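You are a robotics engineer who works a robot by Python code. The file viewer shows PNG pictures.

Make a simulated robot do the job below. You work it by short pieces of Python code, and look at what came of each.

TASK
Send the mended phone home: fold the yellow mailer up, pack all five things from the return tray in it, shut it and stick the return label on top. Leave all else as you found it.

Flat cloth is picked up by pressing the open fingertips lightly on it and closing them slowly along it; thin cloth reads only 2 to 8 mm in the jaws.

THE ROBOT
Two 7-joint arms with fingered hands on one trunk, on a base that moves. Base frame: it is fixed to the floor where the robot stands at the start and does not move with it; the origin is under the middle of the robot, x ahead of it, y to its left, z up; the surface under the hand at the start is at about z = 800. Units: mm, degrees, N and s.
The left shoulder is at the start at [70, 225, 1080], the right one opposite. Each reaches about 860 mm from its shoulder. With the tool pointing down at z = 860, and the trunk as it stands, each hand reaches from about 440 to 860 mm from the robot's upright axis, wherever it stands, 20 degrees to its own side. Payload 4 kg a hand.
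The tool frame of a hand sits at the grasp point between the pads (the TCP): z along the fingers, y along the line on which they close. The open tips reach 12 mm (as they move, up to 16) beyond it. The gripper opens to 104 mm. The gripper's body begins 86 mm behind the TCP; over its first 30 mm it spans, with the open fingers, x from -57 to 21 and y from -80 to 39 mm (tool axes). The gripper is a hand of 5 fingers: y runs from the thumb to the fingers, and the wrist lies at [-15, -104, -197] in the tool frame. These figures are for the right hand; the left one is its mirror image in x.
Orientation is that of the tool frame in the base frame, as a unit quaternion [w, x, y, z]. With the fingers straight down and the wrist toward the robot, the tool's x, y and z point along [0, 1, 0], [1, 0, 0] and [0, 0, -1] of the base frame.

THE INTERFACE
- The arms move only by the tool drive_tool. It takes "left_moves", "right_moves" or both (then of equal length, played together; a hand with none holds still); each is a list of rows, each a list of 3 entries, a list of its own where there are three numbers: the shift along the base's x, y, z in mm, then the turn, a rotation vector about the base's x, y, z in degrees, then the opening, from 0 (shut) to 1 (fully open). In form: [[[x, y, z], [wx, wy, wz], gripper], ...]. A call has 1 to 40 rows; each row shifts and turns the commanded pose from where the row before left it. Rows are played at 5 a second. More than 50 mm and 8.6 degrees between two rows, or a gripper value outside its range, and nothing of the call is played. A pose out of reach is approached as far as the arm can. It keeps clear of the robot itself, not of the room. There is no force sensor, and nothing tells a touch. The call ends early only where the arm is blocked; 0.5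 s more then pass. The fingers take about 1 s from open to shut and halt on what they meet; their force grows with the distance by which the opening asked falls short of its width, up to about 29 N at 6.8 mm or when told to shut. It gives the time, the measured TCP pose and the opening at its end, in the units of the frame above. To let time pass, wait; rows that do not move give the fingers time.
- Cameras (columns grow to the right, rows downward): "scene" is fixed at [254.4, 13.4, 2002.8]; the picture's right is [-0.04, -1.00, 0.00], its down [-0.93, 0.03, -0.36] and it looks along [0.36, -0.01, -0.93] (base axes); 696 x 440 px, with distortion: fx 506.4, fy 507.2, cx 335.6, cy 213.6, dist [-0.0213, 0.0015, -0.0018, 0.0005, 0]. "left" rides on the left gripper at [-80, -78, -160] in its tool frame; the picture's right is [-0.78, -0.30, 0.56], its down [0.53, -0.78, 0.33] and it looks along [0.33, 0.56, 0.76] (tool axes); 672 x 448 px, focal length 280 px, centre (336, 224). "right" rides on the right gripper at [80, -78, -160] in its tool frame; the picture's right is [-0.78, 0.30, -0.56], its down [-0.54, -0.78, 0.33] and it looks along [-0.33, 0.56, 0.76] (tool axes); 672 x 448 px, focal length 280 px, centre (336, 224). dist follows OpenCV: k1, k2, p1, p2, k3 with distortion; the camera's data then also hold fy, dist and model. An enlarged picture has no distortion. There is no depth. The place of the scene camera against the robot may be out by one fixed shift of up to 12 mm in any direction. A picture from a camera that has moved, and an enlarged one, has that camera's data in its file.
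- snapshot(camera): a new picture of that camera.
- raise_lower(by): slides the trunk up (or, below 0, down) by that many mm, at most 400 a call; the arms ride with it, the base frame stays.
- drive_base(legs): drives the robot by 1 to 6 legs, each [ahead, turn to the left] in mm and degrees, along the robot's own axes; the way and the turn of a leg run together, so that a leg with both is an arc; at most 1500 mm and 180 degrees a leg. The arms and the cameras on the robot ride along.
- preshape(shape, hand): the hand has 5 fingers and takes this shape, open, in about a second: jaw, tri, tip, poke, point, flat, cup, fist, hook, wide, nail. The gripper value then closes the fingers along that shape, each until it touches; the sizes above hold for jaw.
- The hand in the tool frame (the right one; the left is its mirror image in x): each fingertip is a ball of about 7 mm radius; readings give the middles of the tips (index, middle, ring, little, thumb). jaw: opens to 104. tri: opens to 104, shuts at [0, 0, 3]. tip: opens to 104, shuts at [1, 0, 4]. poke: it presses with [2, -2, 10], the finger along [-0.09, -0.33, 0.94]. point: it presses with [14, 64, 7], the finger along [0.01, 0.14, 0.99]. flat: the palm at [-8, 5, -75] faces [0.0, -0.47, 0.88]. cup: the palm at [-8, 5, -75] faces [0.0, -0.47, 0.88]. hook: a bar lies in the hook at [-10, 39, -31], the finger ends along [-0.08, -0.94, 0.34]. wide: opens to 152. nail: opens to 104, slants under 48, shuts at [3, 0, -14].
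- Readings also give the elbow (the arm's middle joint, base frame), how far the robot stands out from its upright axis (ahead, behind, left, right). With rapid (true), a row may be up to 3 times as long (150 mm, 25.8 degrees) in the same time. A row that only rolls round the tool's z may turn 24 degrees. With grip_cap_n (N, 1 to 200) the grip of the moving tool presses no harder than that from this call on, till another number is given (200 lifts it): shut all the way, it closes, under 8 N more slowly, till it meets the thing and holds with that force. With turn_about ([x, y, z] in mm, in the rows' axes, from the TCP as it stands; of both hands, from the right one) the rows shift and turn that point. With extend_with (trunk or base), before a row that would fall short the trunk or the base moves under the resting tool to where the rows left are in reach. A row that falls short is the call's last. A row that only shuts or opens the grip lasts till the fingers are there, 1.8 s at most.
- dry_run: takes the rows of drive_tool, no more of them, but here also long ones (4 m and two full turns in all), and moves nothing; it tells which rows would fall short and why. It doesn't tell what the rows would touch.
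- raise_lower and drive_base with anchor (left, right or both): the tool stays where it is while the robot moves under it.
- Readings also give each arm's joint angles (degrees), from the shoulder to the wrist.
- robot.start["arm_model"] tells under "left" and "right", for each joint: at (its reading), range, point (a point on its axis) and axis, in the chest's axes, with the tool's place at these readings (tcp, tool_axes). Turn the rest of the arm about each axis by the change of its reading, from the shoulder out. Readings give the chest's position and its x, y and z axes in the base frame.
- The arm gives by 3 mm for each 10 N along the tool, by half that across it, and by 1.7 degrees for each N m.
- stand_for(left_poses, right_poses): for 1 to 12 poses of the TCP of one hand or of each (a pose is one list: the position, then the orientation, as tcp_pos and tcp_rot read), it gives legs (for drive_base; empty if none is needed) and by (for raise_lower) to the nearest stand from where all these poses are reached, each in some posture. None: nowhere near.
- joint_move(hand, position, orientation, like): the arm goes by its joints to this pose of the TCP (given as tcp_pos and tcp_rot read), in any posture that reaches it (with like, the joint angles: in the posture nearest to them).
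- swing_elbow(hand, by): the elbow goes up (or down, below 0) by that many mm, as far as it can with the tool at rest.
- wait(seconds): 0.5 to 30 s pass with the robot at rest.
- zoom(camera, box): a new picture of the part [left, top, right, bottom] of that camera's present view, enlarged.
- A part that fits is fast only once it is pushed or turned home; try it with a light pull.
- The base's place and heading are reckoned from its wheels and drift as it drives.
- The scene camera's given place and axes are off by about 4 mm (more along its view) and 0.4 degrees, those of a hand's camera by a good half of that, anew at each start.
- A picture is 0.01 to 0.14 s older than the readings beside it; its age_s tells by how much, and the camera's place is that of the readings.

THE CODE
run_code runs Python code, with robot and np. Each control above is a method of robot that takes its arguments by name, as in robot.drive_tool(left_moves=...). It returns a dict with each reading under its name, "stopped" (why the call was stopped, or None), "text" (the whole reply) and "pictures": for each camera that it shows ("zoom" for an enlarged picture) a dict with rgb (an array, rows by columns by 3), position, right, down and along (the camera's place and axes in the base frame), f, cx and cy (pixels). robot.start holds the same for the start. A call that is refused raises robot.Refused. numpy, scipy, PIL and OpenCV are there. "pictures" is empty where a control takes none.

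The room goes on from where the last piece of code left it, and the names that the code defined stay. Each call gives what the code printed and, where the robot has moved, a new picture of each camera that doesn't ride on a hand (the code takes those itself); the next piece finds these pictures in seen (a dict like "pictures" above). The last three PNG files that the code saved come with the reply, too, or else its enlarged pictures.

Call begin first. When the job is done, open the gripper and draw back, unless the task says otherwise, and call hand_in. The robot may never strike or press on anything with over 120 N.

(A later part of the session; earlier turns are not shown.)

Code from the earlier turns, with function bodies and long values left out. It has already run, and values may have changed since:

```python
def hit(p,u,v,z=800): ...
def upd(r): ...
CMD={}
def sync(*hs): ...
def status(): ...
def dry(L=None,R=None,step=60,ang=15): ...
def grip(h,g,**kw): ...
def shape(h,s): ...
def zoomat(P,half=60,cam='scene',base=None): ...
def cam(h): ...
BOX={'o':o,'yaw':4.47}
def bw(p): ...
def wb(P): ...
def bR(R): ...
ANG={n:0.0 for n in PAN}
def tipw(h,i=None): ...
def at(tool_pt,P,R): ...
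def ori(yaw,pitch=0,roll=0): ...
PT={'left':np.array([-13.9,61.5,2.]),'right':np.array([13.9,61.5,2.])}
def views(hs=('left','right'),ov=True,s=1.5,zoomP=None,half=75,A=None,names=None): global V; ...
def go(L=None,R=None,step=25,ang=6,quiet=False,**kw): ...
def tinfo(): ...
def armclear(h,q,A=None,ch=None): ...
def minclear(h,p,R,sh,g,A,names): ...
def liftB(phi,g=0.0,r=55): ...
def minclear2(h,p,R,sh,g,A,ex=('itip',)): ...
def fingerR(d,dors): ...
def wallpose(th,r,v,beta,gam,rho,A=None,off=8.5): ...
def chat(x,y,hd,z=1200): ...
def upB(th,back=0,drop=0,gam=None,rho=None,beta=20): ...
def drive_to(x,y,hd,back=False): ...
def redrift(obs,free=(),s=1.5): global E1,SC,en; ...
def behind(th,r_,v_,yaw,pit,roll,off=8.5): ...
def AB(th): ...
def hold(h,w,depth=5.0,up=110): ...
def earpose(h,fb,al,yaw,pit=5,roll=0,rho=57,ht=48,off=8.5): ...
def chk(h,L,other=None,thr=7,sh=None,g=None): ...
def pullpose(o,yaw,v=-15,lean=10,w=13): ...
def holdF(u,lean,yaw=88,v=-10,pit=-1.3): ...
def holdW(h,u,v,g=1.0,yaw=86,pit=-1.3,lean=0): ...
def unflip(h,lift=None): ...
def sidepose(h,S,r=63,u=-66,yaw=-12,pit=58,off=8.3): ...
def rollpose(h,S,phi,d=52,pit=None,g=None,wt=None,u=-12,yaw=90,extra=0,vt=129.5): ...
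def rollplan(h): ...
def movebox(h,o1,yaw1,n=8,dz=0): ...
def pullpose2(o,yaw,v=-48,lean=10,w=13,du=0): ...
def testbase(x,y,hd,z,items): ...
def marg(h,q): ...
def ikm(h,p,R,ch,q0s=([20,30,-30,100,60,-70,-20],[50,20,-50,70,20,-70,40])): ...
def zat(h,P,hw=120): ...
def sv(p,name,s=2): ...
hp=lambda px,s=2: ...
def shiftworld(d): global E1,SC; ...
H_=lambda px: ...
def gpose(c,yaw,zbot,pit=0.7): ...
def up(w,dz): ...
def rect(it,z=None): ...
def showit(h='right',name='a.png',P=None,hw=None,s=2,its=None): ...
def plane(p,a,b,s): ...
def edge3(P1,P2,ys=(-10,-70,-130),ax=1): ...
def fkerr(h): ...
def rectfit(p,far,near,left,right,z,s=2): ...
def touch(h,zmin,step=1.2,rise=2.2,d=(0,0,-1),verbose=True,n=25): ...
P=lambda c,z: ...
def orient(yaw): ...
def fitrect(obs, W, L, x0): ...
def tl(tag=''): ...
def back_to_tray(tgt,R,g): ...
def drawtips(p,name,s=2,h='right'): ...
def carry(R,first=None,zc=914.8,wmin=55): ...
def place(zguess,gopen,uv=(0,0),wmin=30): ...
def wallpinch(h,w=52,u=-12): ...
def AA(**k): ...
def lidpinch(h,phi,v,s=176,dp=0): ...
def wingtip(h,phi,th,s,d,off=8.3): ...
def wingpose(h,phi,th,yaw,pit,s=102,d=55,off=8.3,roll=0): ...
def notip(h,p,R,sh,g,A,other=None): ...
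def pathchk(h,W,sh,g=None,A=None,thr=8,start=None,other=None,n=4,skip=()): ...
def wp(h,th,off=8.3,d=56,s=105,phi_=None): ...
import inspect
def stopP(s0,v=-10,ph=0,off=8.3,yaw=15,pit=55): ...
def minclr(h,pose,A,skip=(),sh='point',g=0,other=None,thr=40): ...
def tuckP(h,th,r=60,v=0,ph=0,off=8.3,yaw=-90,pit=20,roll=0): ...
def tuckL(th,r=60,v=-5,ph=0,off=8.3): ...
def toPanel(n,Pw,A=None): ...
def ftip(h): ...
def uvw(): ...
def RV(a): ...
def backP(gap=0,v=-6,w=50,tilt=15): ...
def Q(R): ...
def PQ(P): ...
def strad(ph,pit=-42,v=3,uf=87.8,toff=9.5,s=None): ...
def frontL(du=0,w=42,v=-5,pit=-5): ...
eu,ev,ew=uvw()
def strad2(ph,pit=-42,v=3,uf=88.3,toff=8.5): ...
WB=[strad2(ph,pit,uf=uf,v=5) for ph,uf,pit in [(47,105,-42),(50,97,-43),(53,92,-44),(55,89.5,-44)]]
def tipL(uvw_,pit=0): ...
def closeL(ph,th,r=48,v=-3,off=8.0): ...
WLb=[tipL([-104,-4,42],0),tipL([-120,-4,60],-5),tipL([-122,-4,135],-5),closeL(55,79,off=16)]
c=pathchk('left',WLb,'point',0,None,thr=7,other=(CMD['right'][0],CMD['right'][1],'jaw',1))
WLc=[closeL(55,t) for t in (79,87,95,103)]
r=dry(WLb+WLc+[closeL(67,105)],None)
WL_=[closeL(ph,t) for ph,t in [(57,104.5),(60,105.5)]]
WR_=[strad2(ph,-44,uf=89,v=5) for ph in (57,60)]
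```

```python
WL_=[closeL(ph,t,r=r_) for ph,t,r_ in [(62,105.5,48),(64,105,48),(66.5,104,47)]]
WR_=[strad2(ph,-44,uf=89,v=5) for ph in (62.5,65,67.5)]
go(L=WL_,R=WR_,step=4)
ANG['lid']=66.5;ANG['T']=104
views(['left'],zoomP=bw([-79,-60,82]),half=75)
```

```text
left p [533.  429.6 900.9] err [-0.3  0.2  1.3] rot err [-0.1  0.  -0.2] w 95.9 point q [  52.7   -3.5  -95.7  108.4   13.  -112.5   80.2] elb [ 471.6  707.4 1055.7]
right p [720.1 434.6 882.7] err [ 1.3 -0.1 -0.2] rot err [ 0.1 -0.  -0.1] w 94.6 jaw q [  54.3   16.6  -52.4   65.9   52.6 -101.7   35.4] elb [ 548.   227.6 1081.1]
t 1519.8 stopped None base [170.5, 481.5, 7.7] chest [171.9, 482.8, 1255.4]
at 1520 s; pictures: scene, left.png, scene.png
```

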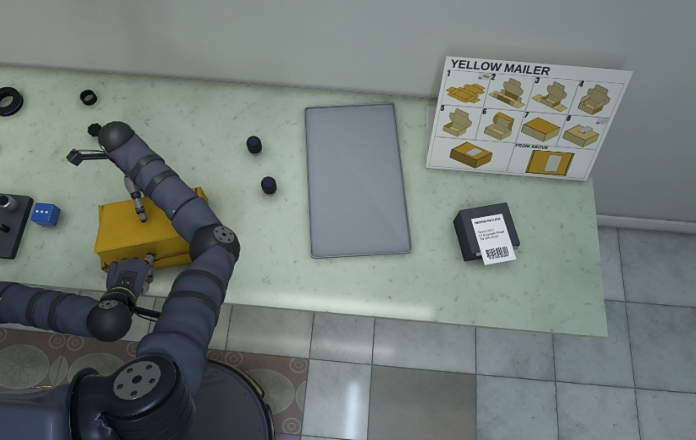

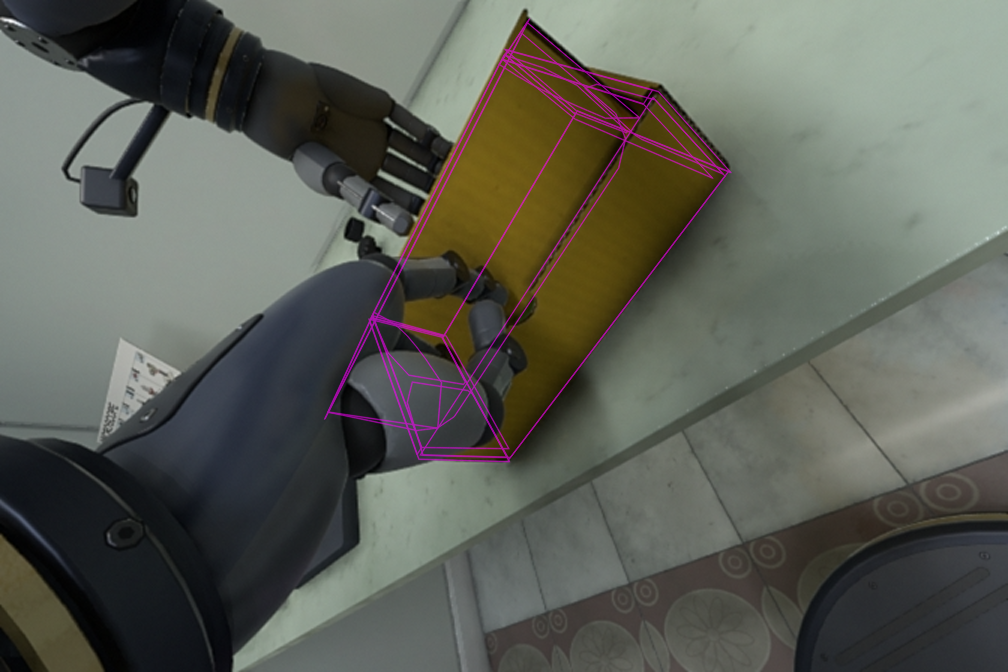

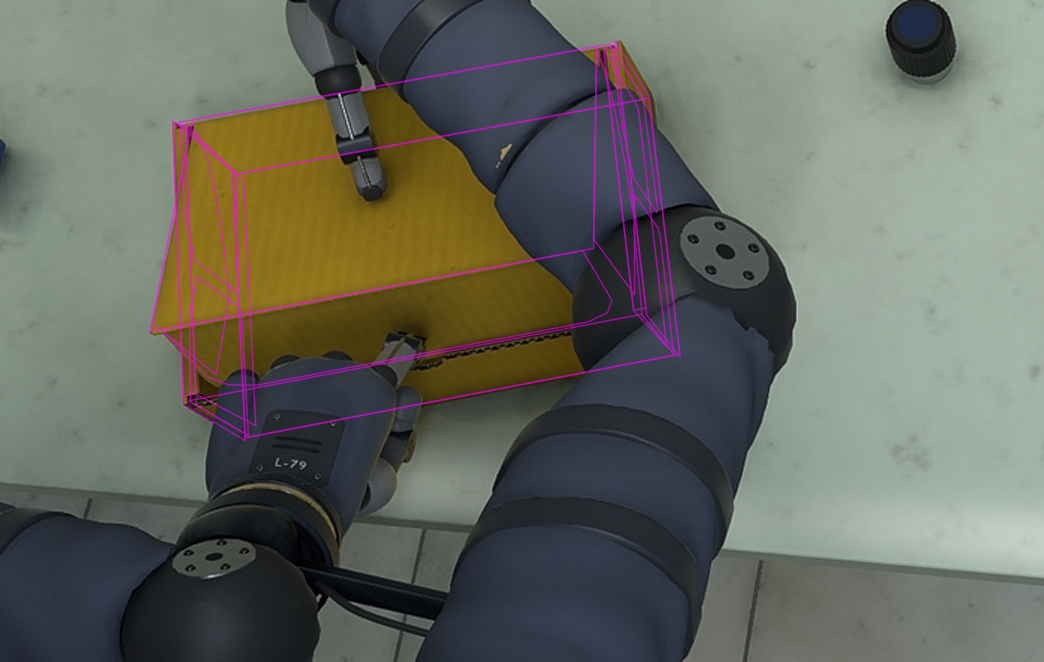

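```python
p,R=CMD['left']
go(L=[(p-eu*14+ew*6,R),(p-eu*18+ew*30,R)],R=[strad2(69,-44,uf=89,v=5),strad2(71,-44,uf=89,v=5)],step=6)
go(R=[strad2(ph,-42,uf=90,v=5) for ph in (74,78)],step=4)
ANG['lid']=77;ANG['T']=96
views(['left','right'],zoomP=bw([-20,0,82]),half=75)
```

```text
left p [515.3 427.  929.7] err [-0.2  0.2  0.1] rot err [-0.1  0.2 -0.2] w 95.9 point q [  62.6   -6.5  -99.7  112.4   25.2 -115.2   90.7] elb [ 504.2  698.3 1104.9]
right p [721.  434.  878.9] err [ 2.2 -0.7  1.1] rot err [ 0.1  0.3 -0.1] w 93.0 jaw q [  54.2   16.3  -52.5   65.1   52.5 -101.3   35. ] elb [ 549.7  227.4 1078.7]
t 1524.5 stopped None base [170.5, 481.5, 7.7] chest [171.9, 482.9, 1255.7]
left p [515.5 427.  929.5] err [ 0.   0.2 -0.1] rot err [-0.1  0.2 -0.2] w 95.9 point q [  62.6   -6.5  -99.7  112.4   25.2 -115.2   90.6] elb [ 500.5  695.3 1103.5]
right p [717.9 433.7 871.5] err [-0.4 -0.9  1.5] rot err [ 0.1  0.3 -0.1] w 93.5 jaw q [ 52.7  17.2 -52.7  67.4  51.3 -99.4  35.9] elb [ 544.   222.9 1070.8]
t 1525.6 stopped None base [170.5, 481.5, 7.7] chest [171.9, 482.8, 1255.7]
at 1527 s; pictures: scene, left.png, right.png, scene.png
```

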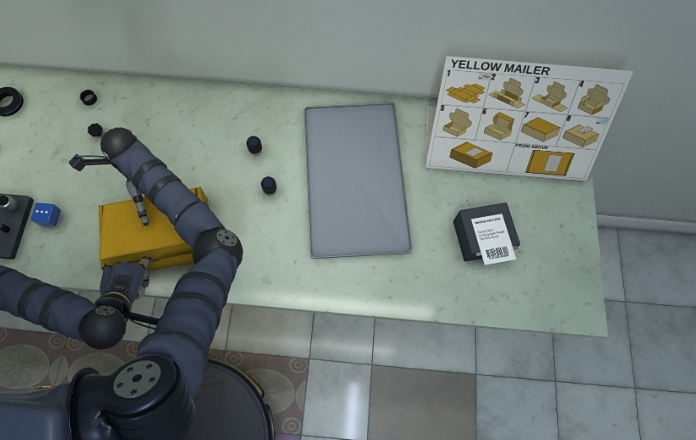

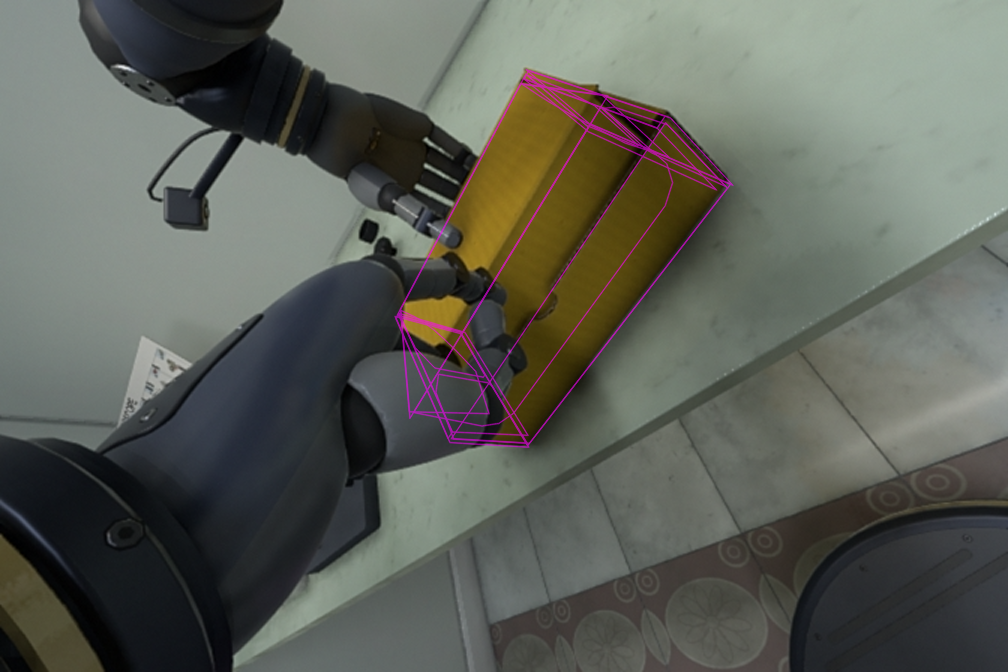

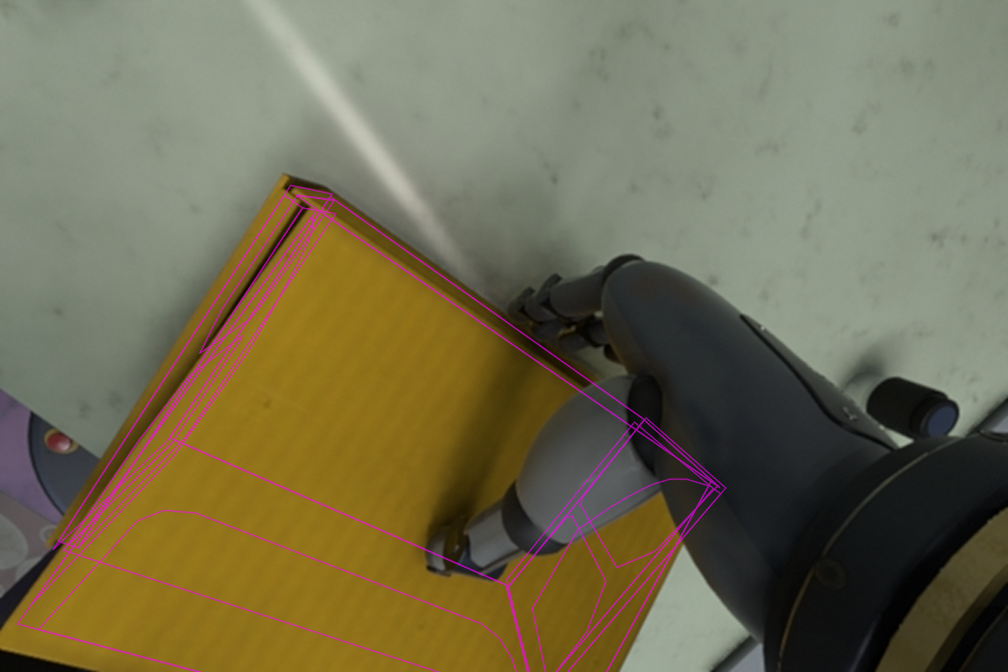

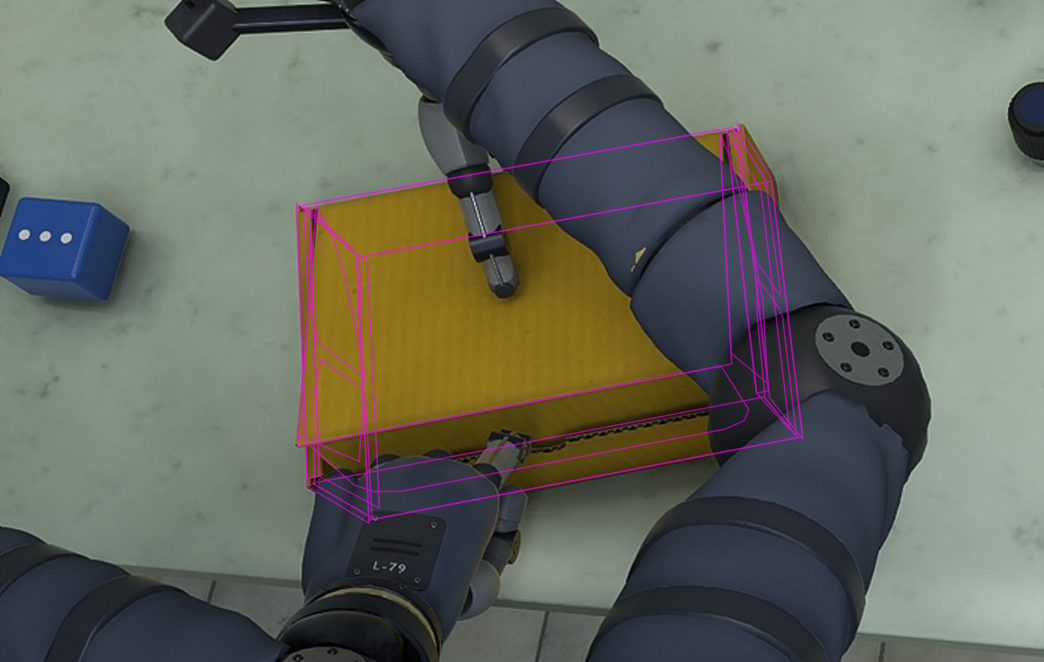

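```python
ANG['lid']=75.5
WLd=[tipL([-96,-4,140],2),tipL([-55,-4,140],8),tipL([-53,-4,121],8)]
print(pathchk('left',WLd,'point',0,None,thr=7,other=(CMD['right'][0],CMD['right'][1],'jaw',1)))
r=dry(WLd+[tipL([-56,-4,85],8)],None)
```

```text
2 0.5 [557. 432. 928.] ['lid:itip 7']
2 0.75 [558. 432. 924.] ['lid:itip 2']
2 1.0 [558. 432. 919.] ['lid:idist 3', 'lid:itip -2']
[(2, np.float64(0.5), ['lid:itip 7']), (2, np.float64(0.75), ['lid:itip 2']), (2, np.float64(1.0), ['lid:idist 3', 'lid:itip -2'])]
4 every row is in reach
left fingertips at the last pose, as now bent (base frame): [[616.0, 410.0, 888.0], [540.0, 427.0, 940.0], [538.0, 441.0, 947.0], [538.0, 452.0, 955.0], [581.0, 404.0, 909.0]]
at 1529 s; pictures: scene
```

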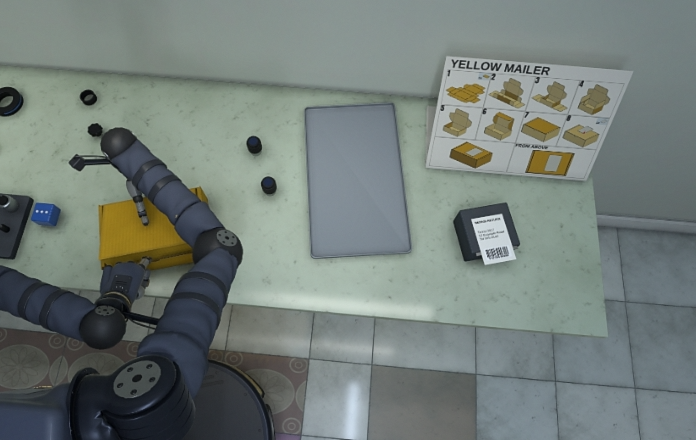

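```python
go(L=WLd[:2],step=15,quiet=True)
go(L=[WLd[2],tipL([-54,-4,114],8)],step=5,quiet=True)
p,R=CMD['right']
go(R=[(p+eu*12+ew*15,R),(p+eu*20+ew*90,R)],step=15,quiet=True)
for w in (106,98,94,91,88,86):
    go(L=[tipL([-55.5,-4,w],8)],step=4,quiet=True)
    tw=wb(tipw('left')[0]); print(w,np.round(wb(ftip('left')),1),np.round(tw,1))
ANG['lid']=90;ANG['T']=89
views(['left','right'],zoomP=bw([-20,0,82]),half=75)
```

```text
106 [-54.2  -5.8 106.2] [-54.5  -6.  106. ]
98 [-54.5  -4.3  97.8] [-54.9  -4.5  97.6]
94 [-54.7  -5.7  92.8] [-55.4  -4.9  92. ]
91 [-54.8  -4.3  91.2] [-53.5  -5.3  92.8]
88 [-54.8  -6.8  87.3] [-54.   -6.9  87.6]
86 [-53.7  -6.5  86.2] [-54.2  -6.5  86.7]
at 1540 s; pictures: scene, left.png, right.png, scene.png
```

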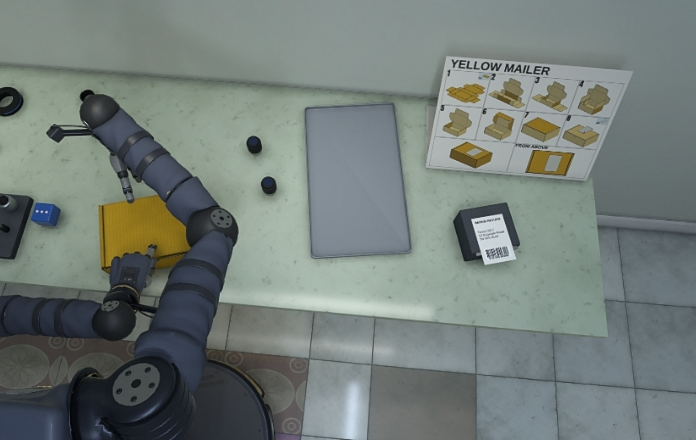

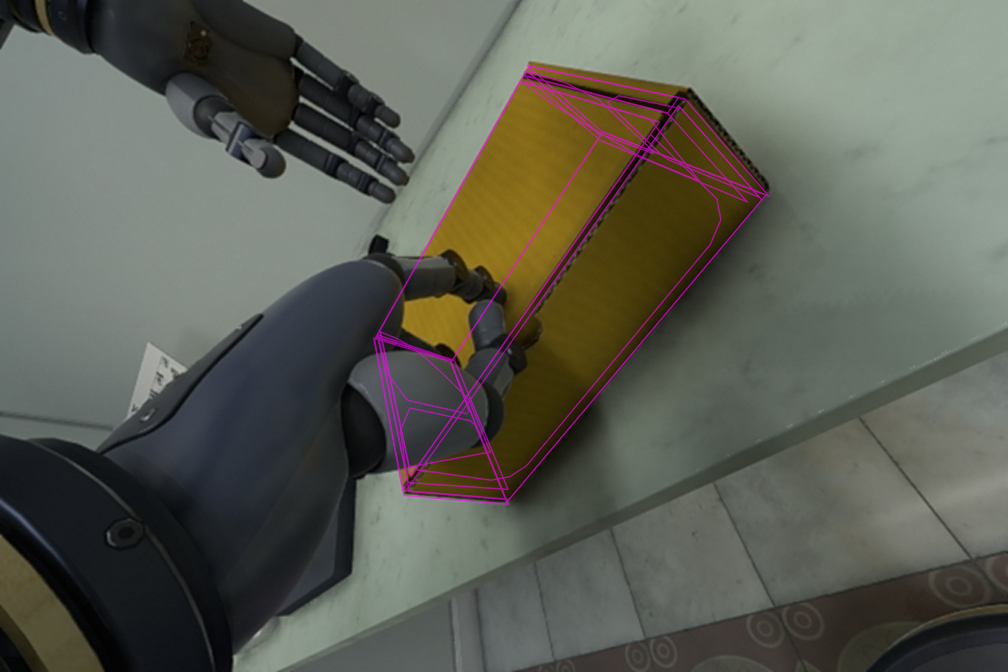

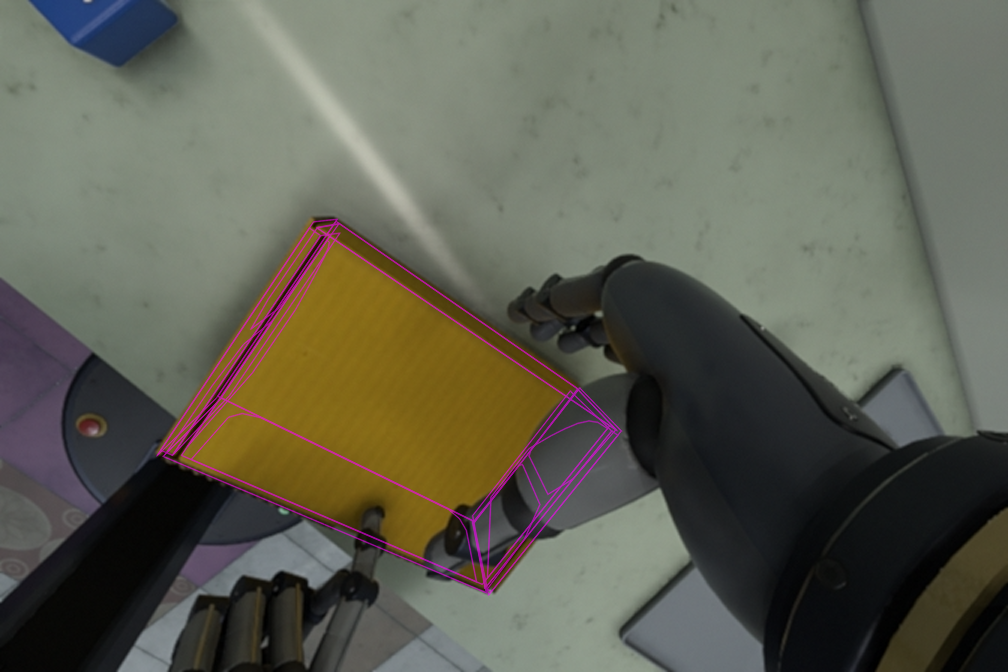

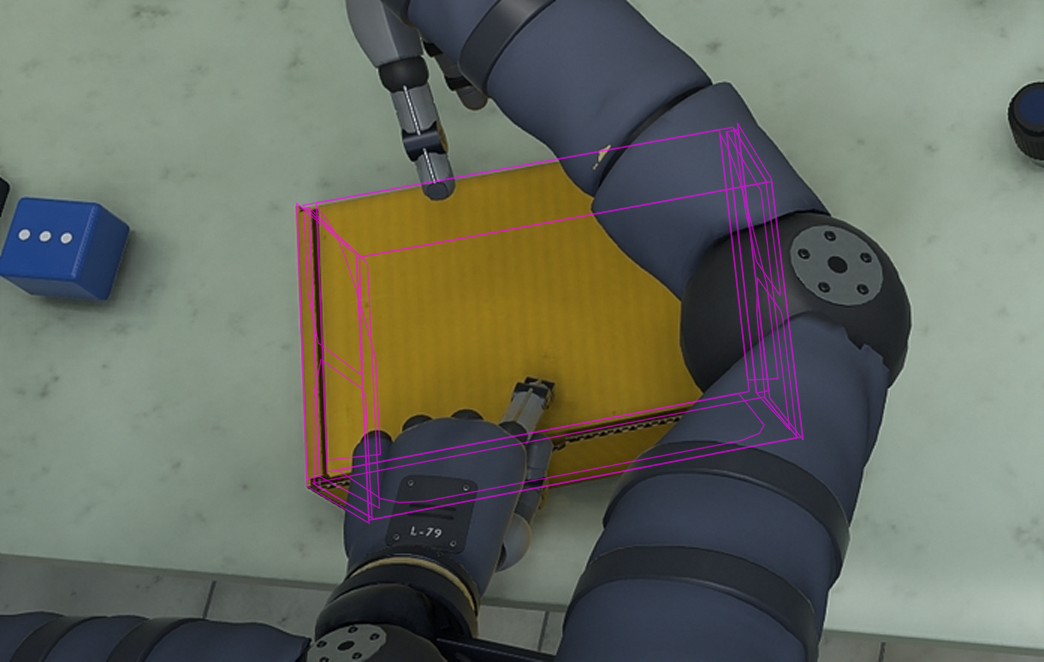

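```python
for w in (84,82,80):
    go(L=[tipL([-55.5,-4,w],8)],step=4,quiet=True)
    f=wb(ftip('left')); tw=wb(tipw('left')[0]); print(w,np.round(f,1),np.round(tw,1))
    if tw[2]-w>3.0: break
z=zat('left',bw([-70,-105,78]),45); sv(z,'z1.png',1.5)
z=zat('right',bw([-70,105,78]),45); sv(z,'z2.png',1.5)
```

```text
84 [-56.3  -6.8  82.9] [-56.8  -6.8  83.4]
82 [-54.9  -6.1  82.6] [-55.4  -6.1  83.1]
80 [-54.4  -4.2  79.5] [-54.3  -4.4  80.7]
at 1542 s; pictures: scene, z1.png, z2.png
```

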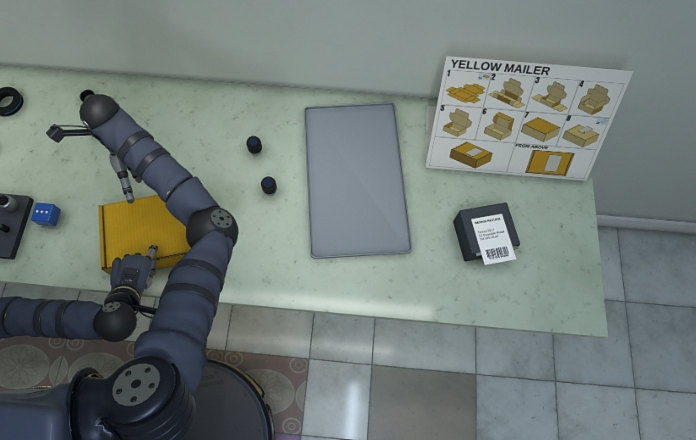

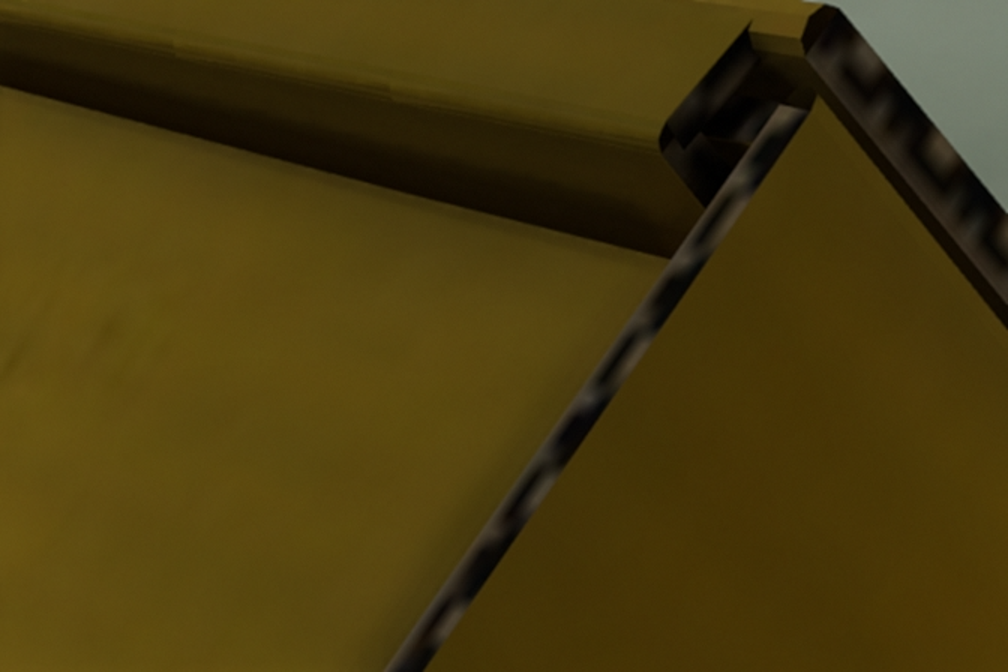

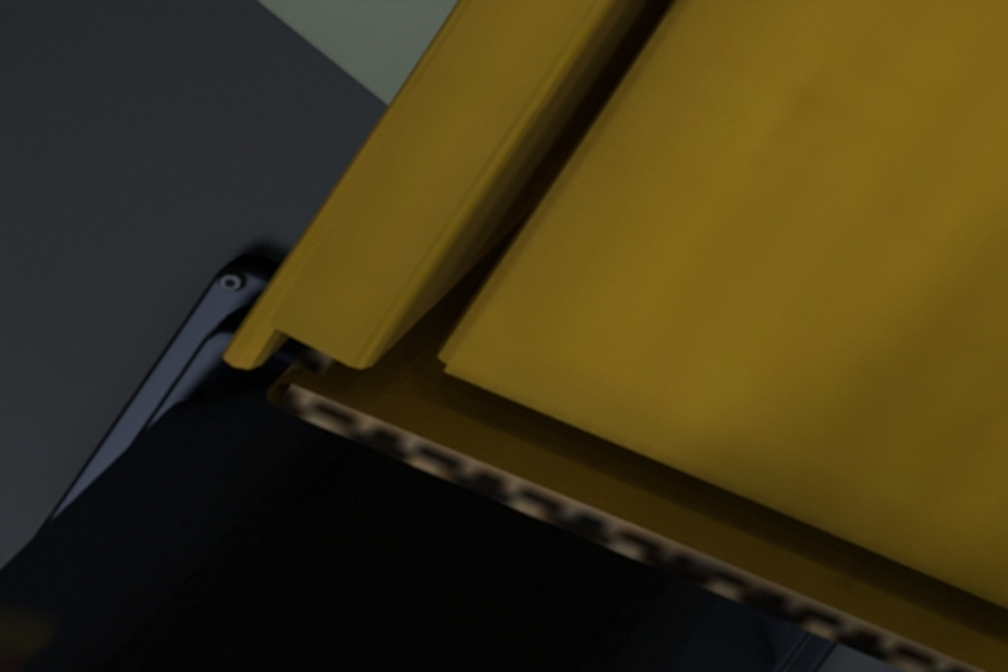

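```python
go(L=[tipL([-55.5,-4,81],8)],step=4,quiet=True)
upd(robot.wait(seconds=30))
go(L=[tipL([-55.5,-4,90],8)],step=2,quiet=True)
go(L=[tipL([-60,-4,125],6)],step=8)
upd(robot.wait(seconds=3))
views(['left','right'],zoomP=bw([-20,0,82]),half=75)
z=zat('left',bw([-70,-105,78]),45); sv(z,'z1.png',1.5)
z=zat('right',bw([-70,105,78]),45); sv(z,'z2.png',1.5)
```

```text
left p [552.4 430.7 924.6] err [ 1.1 -0.4 -0.4] rot err [-0.1 -0.1 -0.1] w 0.0 point q [  47.1   -3.2  -88.7  109.7    1.9 -114.6   70.1] elb [ 455.   710.5 1034.1]
right p [736.7 436.5 960.1] err [-1.4 -1.1  0.1] rot err [0.  0.1 0.1] w 102.3 jaw q [  62.    17.6  -52.7   68.5   57.4 -107.2   37.9] elb [ 568.1  228.2 1117.9]
t 1575.2 stopped None base [170.5, 481.5, 7.7] chest [171.4, 483.0, 1255.9]
at 1578 s; pictures: scene, scene.png, z1.png, z2.png
```

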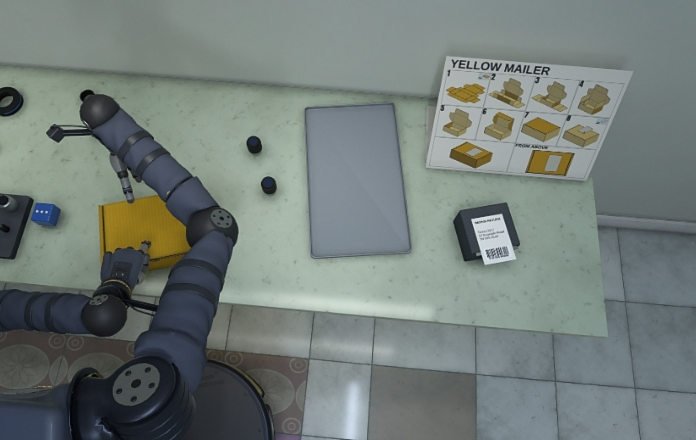

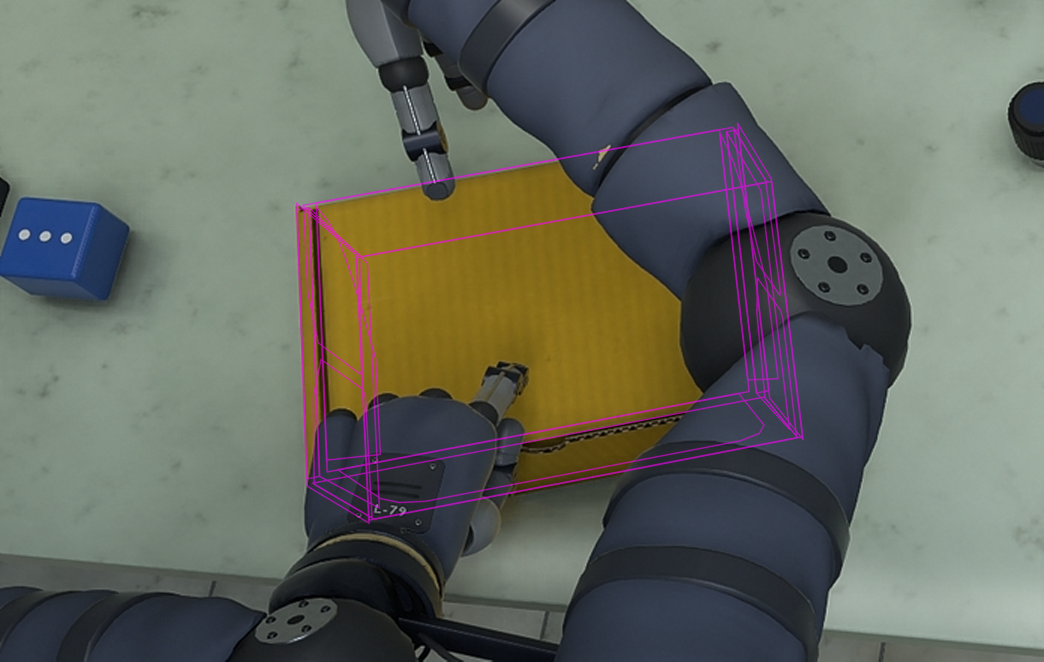

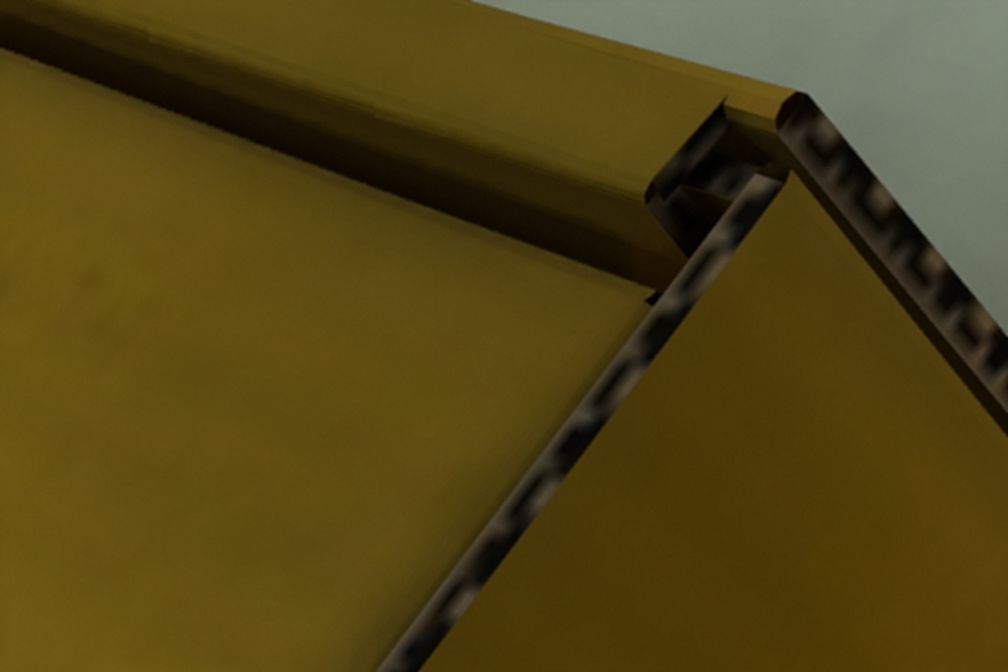

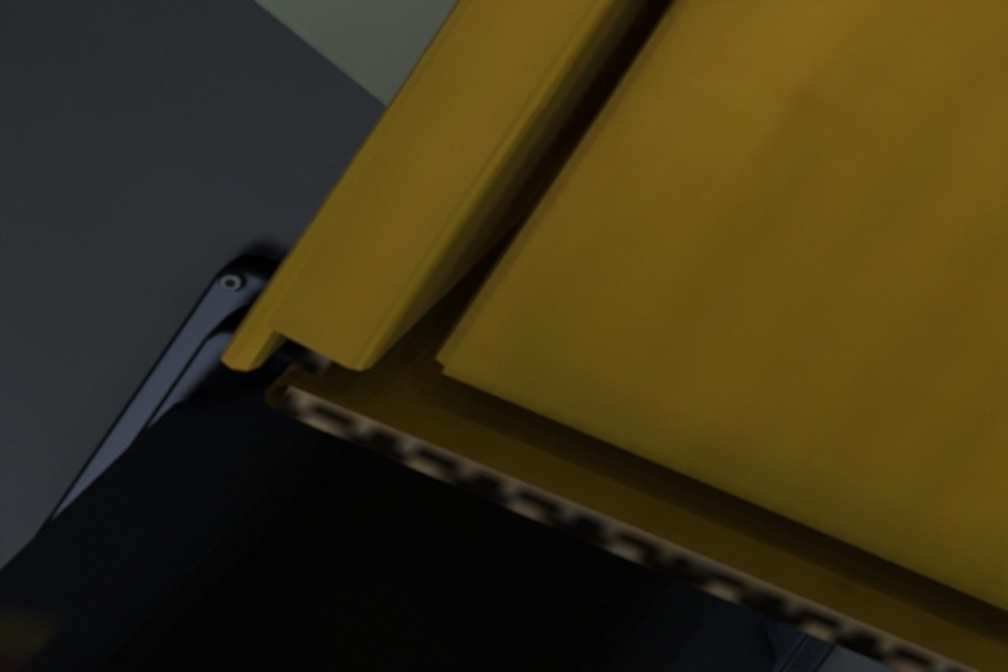

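```python
ANG['lid']=91.5;ANG['T']=88
r=robot.raise_lower(by=120); upd(r); sync()
go(L=[(np.array([600,640,1060.]),orient(-15))],R=[(np.array([700,330,1080.]),orient(10)),(np.array([640,200,1060.]),orient(25))])
z=zoomat(np.array([640,-398,860.]),45); sv(z,'z1.png',1.5)
r=robot.zoom(camera='scene',box=[500,105,620,185]); sv(r['pictures']['zoom'],'z2.png',1.5)
views([],zoomP=bw([0,0,82]),half=75)
```

```text
left p [ 600.5  641.5 1060.1] err [0.5 1.5 0.1] rot err [0.3 0.  0. ] w 0.0 point q [ 47.3  45.  -67.8 128.   31.1 -76.1  53.1] elb [ 364.5  958.  1216.8]
right p [ 640.   200.5 1060.9] err [0.  0.5 0.9] rot err [ 0.2 -0.3 -0.2] w 102.3 jaw q [ 19.8  89.8 -44.6 125.9  52.2 -36.3  35.8] elb [ 335.4  -56.  1367.5]
t 1583.6 stopped None base [170.5, 481.5, 7.7] chest [171.1, 481.6, 1377.1]
at 1584 s; pictures: scene, z1.png, z2.png, scene.png
```

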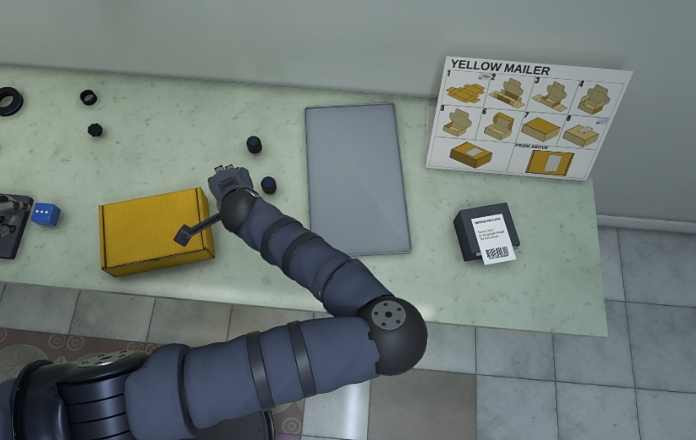

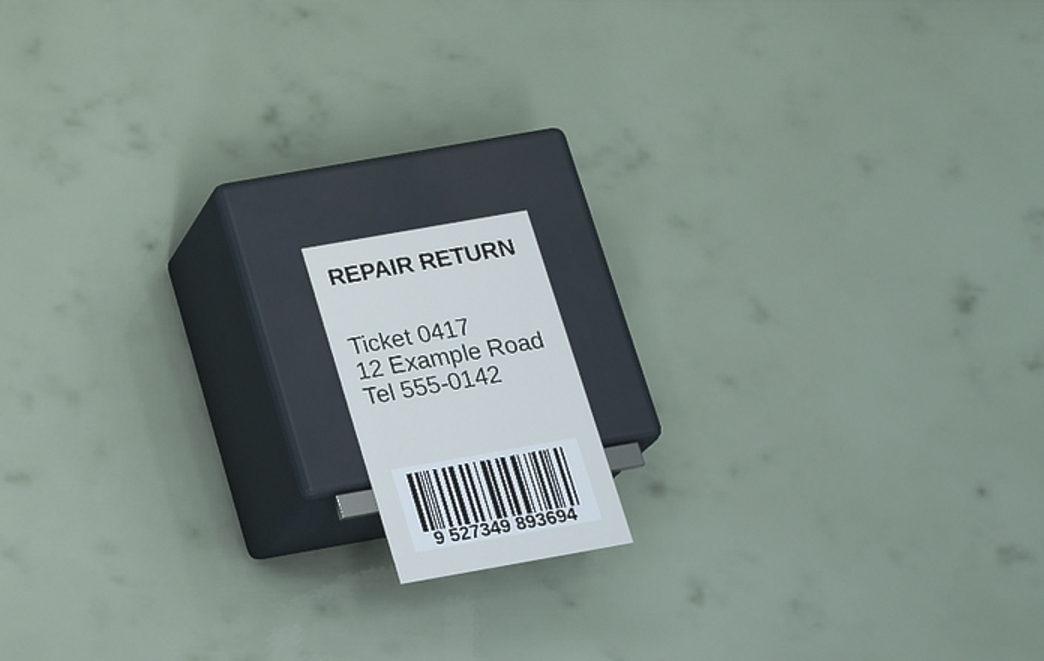

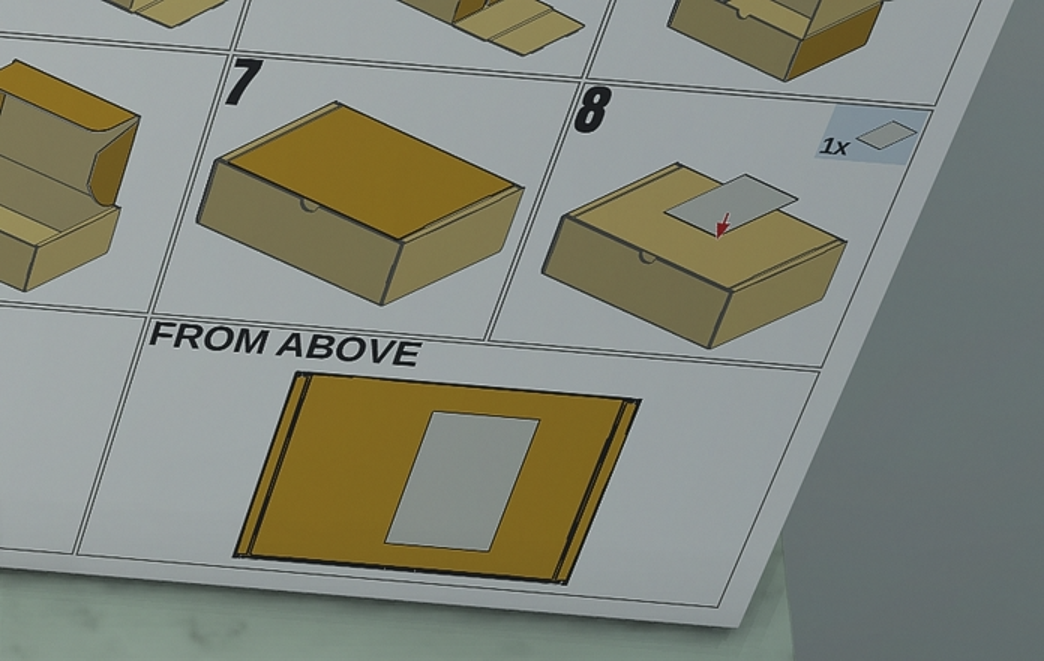

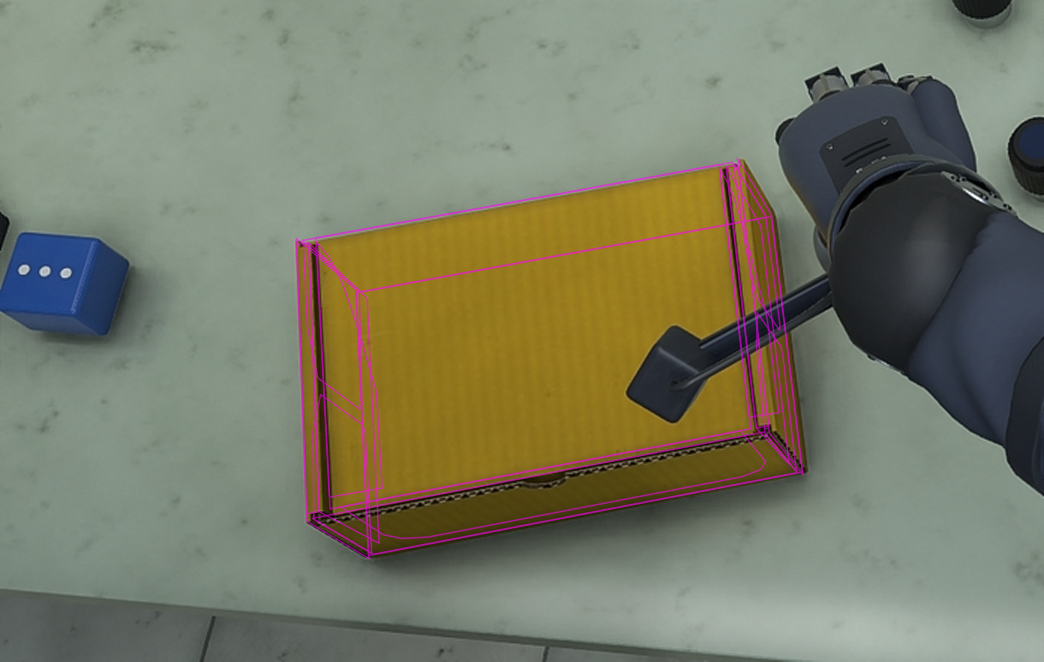

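```python
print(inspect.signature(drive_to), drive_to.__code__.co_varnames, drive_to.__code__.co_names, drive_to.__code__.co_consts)
Z=zoomat(np.array([640,-398,860.]),45)
for px in [(302,249),(527,210),(633,542),(401,583)]:
    print(np.round(hit(Z,np.array(px)/1.5,880),1) if True else '')
BOXkeep=dict(o=BOX['o'].copy(),yaw=BOX['yaw'])
```

```text
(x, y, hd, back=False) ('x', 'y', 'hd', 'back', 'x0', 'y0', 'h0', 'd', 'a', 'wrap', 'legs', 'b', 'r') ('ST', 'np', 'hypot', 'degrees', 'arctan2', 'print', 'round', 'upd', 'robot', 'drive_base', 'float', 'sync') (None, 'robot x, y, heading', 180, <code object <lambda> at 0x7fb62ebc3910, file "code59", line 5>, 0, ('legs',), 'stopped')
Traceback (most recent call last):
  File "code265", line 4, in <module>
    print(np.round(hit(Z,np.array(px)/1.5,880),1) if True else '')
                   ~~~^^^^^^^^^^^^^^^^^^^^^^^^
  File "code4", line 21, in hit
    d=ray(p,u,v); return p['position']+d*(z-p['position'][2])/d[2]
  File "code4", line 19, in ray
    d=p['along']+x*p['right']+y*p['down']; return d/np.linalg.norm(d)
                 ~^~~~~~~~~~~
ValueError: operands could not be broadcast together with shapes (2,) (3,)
at 1584 s; pictures: 1553_zoom.png
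```

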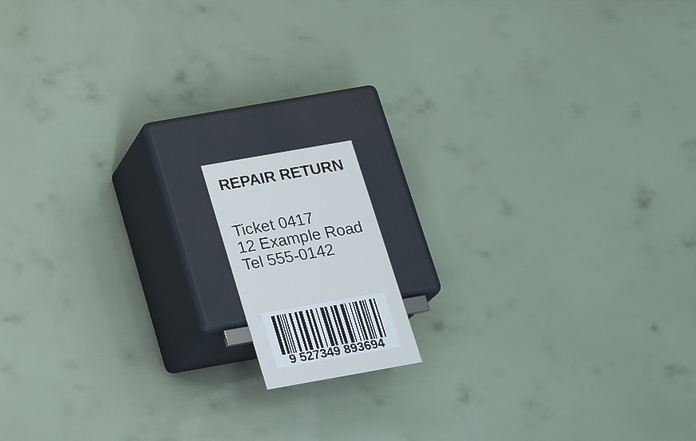

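```python
BOXkeep=dict(o=BOX['o'].copy(),yaw=BOX['yaw'])
# printer front-left vertical edge: bottom (252,557), top (305,497) ; back-left bottom (169,265), top (220,186)
for b,t in [((252,557),(305,497)),((169,265),(220,186))]:
    Pb=hit(Z,b[0]/1.5,b[1]/1.5,801.5)
    zs=np.arange(840,940,1.0); e=[np.linalg.norm(hit(Z,t[0]/1.5,t[1]/1.5,z)[:2]-Pb[:2]) for z in zs]
    print(np.round(Pb),zs[np.argmin(e)],min(e))
for px in [(302,249),(527,210),(633,542),(401,583),(336,498),(340,519),(643,463),(637,442)]:
    print(np.round(hit(Z,px[0]/1.5,px[1]/1.5,895),1))
```

```text
[ 583. -315.  802.] 872.0 0.19390476219745464
[ 688. -299.  802.] 877.0 0.4650779819150173
[ 658.1 -318.3  895. ]
[ 668.9 -392.3  895. ]
[ 557.7 -408.2  895. ]
[ 547.2 -334.3  895. ]
[ 575.1 -317.9  895. ]
[ 568.3 -318.3  895. ]
[ 583.1 -415.6  895. ]
[ 590.  -414.8  895. ]
at 1584 s; pictures: none, as the robot has not moved
```

```python
go(L=[(np.array([570,660,1070.]),orient(-5))],R=[(np.array([620,270,1070.]),orient(15))],quiet=True)
r=robot.drive_base(legs=[[-110,0]]); upd(r); sync(); print(r['stopped'])
drive_to(40,-240,0)
status()
```

```text
None
[[  0. -99.]
 [705.   0.]
 [  0.  92.]]
None [36.1, -245.8, 0.9]
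left p [ 453.2 -118.7 1071.8] err [0. 0. 0.] rot err [0. 0. 0.] w 0.0 point q [ 45.3  48.1 -67.  135.6  27.  -84.5  63.9] elb [ 270.6  215.4 1216.2]
right p [ 451.5 -511.8 1072.4] err [0. 0. 0.] rot err [0. 0. 0.] w 102.3 jaw q [ 22.4  75.9 -42.8 136.5  36.1 -62.6  56.3] elb [ 157.  -789.4 1294.7]
t 1598.2 stopped None base [36.1, -245.8, 0.9] chest [33.4, -245.9, 1376.5]
at 1598 s; pictures: scene
```

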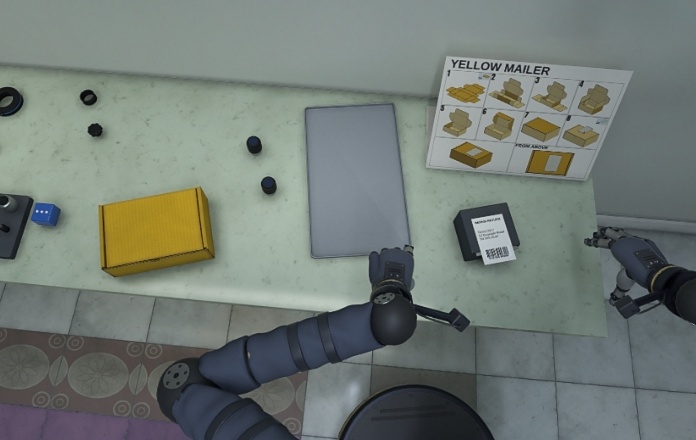

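```python
shape('right','tri')
Rg=ori(0,62)
WRr=[(np.array([470,-470,1010.]),ori(0,30)),(np.array([460,-400,930.]),Rg)]
WLl=[(np.array([520,-200,990.]),orient(-25))]
r=dry(None,WRr+[(np.array([565,-379,876.]),Rg)])
r2=dry(WLl,None)
```

```text
7 every row is in reach
right fingertips at the last pose, as now bent (base frame): [[594.0, -367.0, 926.0], [598.0, -385.0, 926.0], [521.0, -412.0, 892.0], [517.0, -424.0, 894.0], [540.0, -384.0, 823.0]]
3 every row is in reach
left fingertips at the last pose, as now bent (base frame): [[571.0, -240.0, 990.0], [517.0, -188.0, 1048.0], [520.0, -173.0, 1052.0], [525.0, -163.0, 1057.0], [540.0, -230.0, 1017.0]]
at 1599 s; pictures: scene
```

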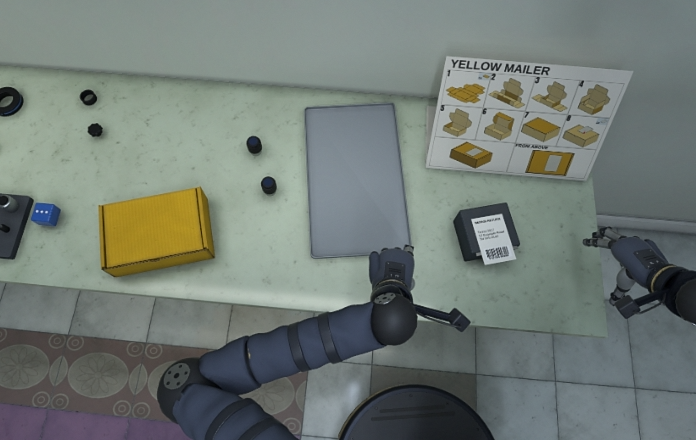

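```python
grip('right',0.35)
go(R=WRr)
go(L=WLl)
cl=cam('left'); cr=cam('right')
sv(cl,'left.png',1.5); sv(cr,'right.png',1.5)
ZL=zat('left',np.array([600,-372,870.]),110); sv(ZL,'zl.png',1.5)
```

```text
left p [ 453.2 -119.3 1072.2] err [ 0.  -0.6  0.4] rot err [ 0.1 -0.1  0. ] w 0.0 point q [ 45.2  48.  -67.1 135.5  26.9 -84.5  63.9] elb [ 270.6  215.4 1216.2]
right p [ 459.1 -401.5  930.1] err [-0.9 -1.5  0.1] rot err [-0.1  0.   0.3] w 36.6 tri q [  -8.5   36.   -52.8   93.7 -110.2  -57.3  134.5] elb [  79.9 -651.7 1101.2]
t 1603.7 stopped None base [36.1, -245.8, 0.9] chest [35.0, -248.3, 1377.2]
left p [ 520.3 -198.1  989.3] err [ 0.3  1.9 -0.7] rot err [-0.1  0.1  0.4] w 0.0 point q [ 45.5  32.8 -72.9 110.3  24.7 -67.7  50.1] elb [ 310.4  143.6 1181.2]
right p [ 459.  -401.4  930.3] err [-1.  -1.4  0.3] rot err [-0.2  0.1  0.2] w 36.6 tri q [  -8.5   36.   -52.7   93.8 -110.   -57.2  134.4] elb [  79.9 -651.7 1101.2]
t 1605.5 stopped None base [36.1, -245.8, 0.9] chest [34.9, -247.8, 1377.2]
at 1606 s; pictures: scene, left.png, right.png, zl.png
```

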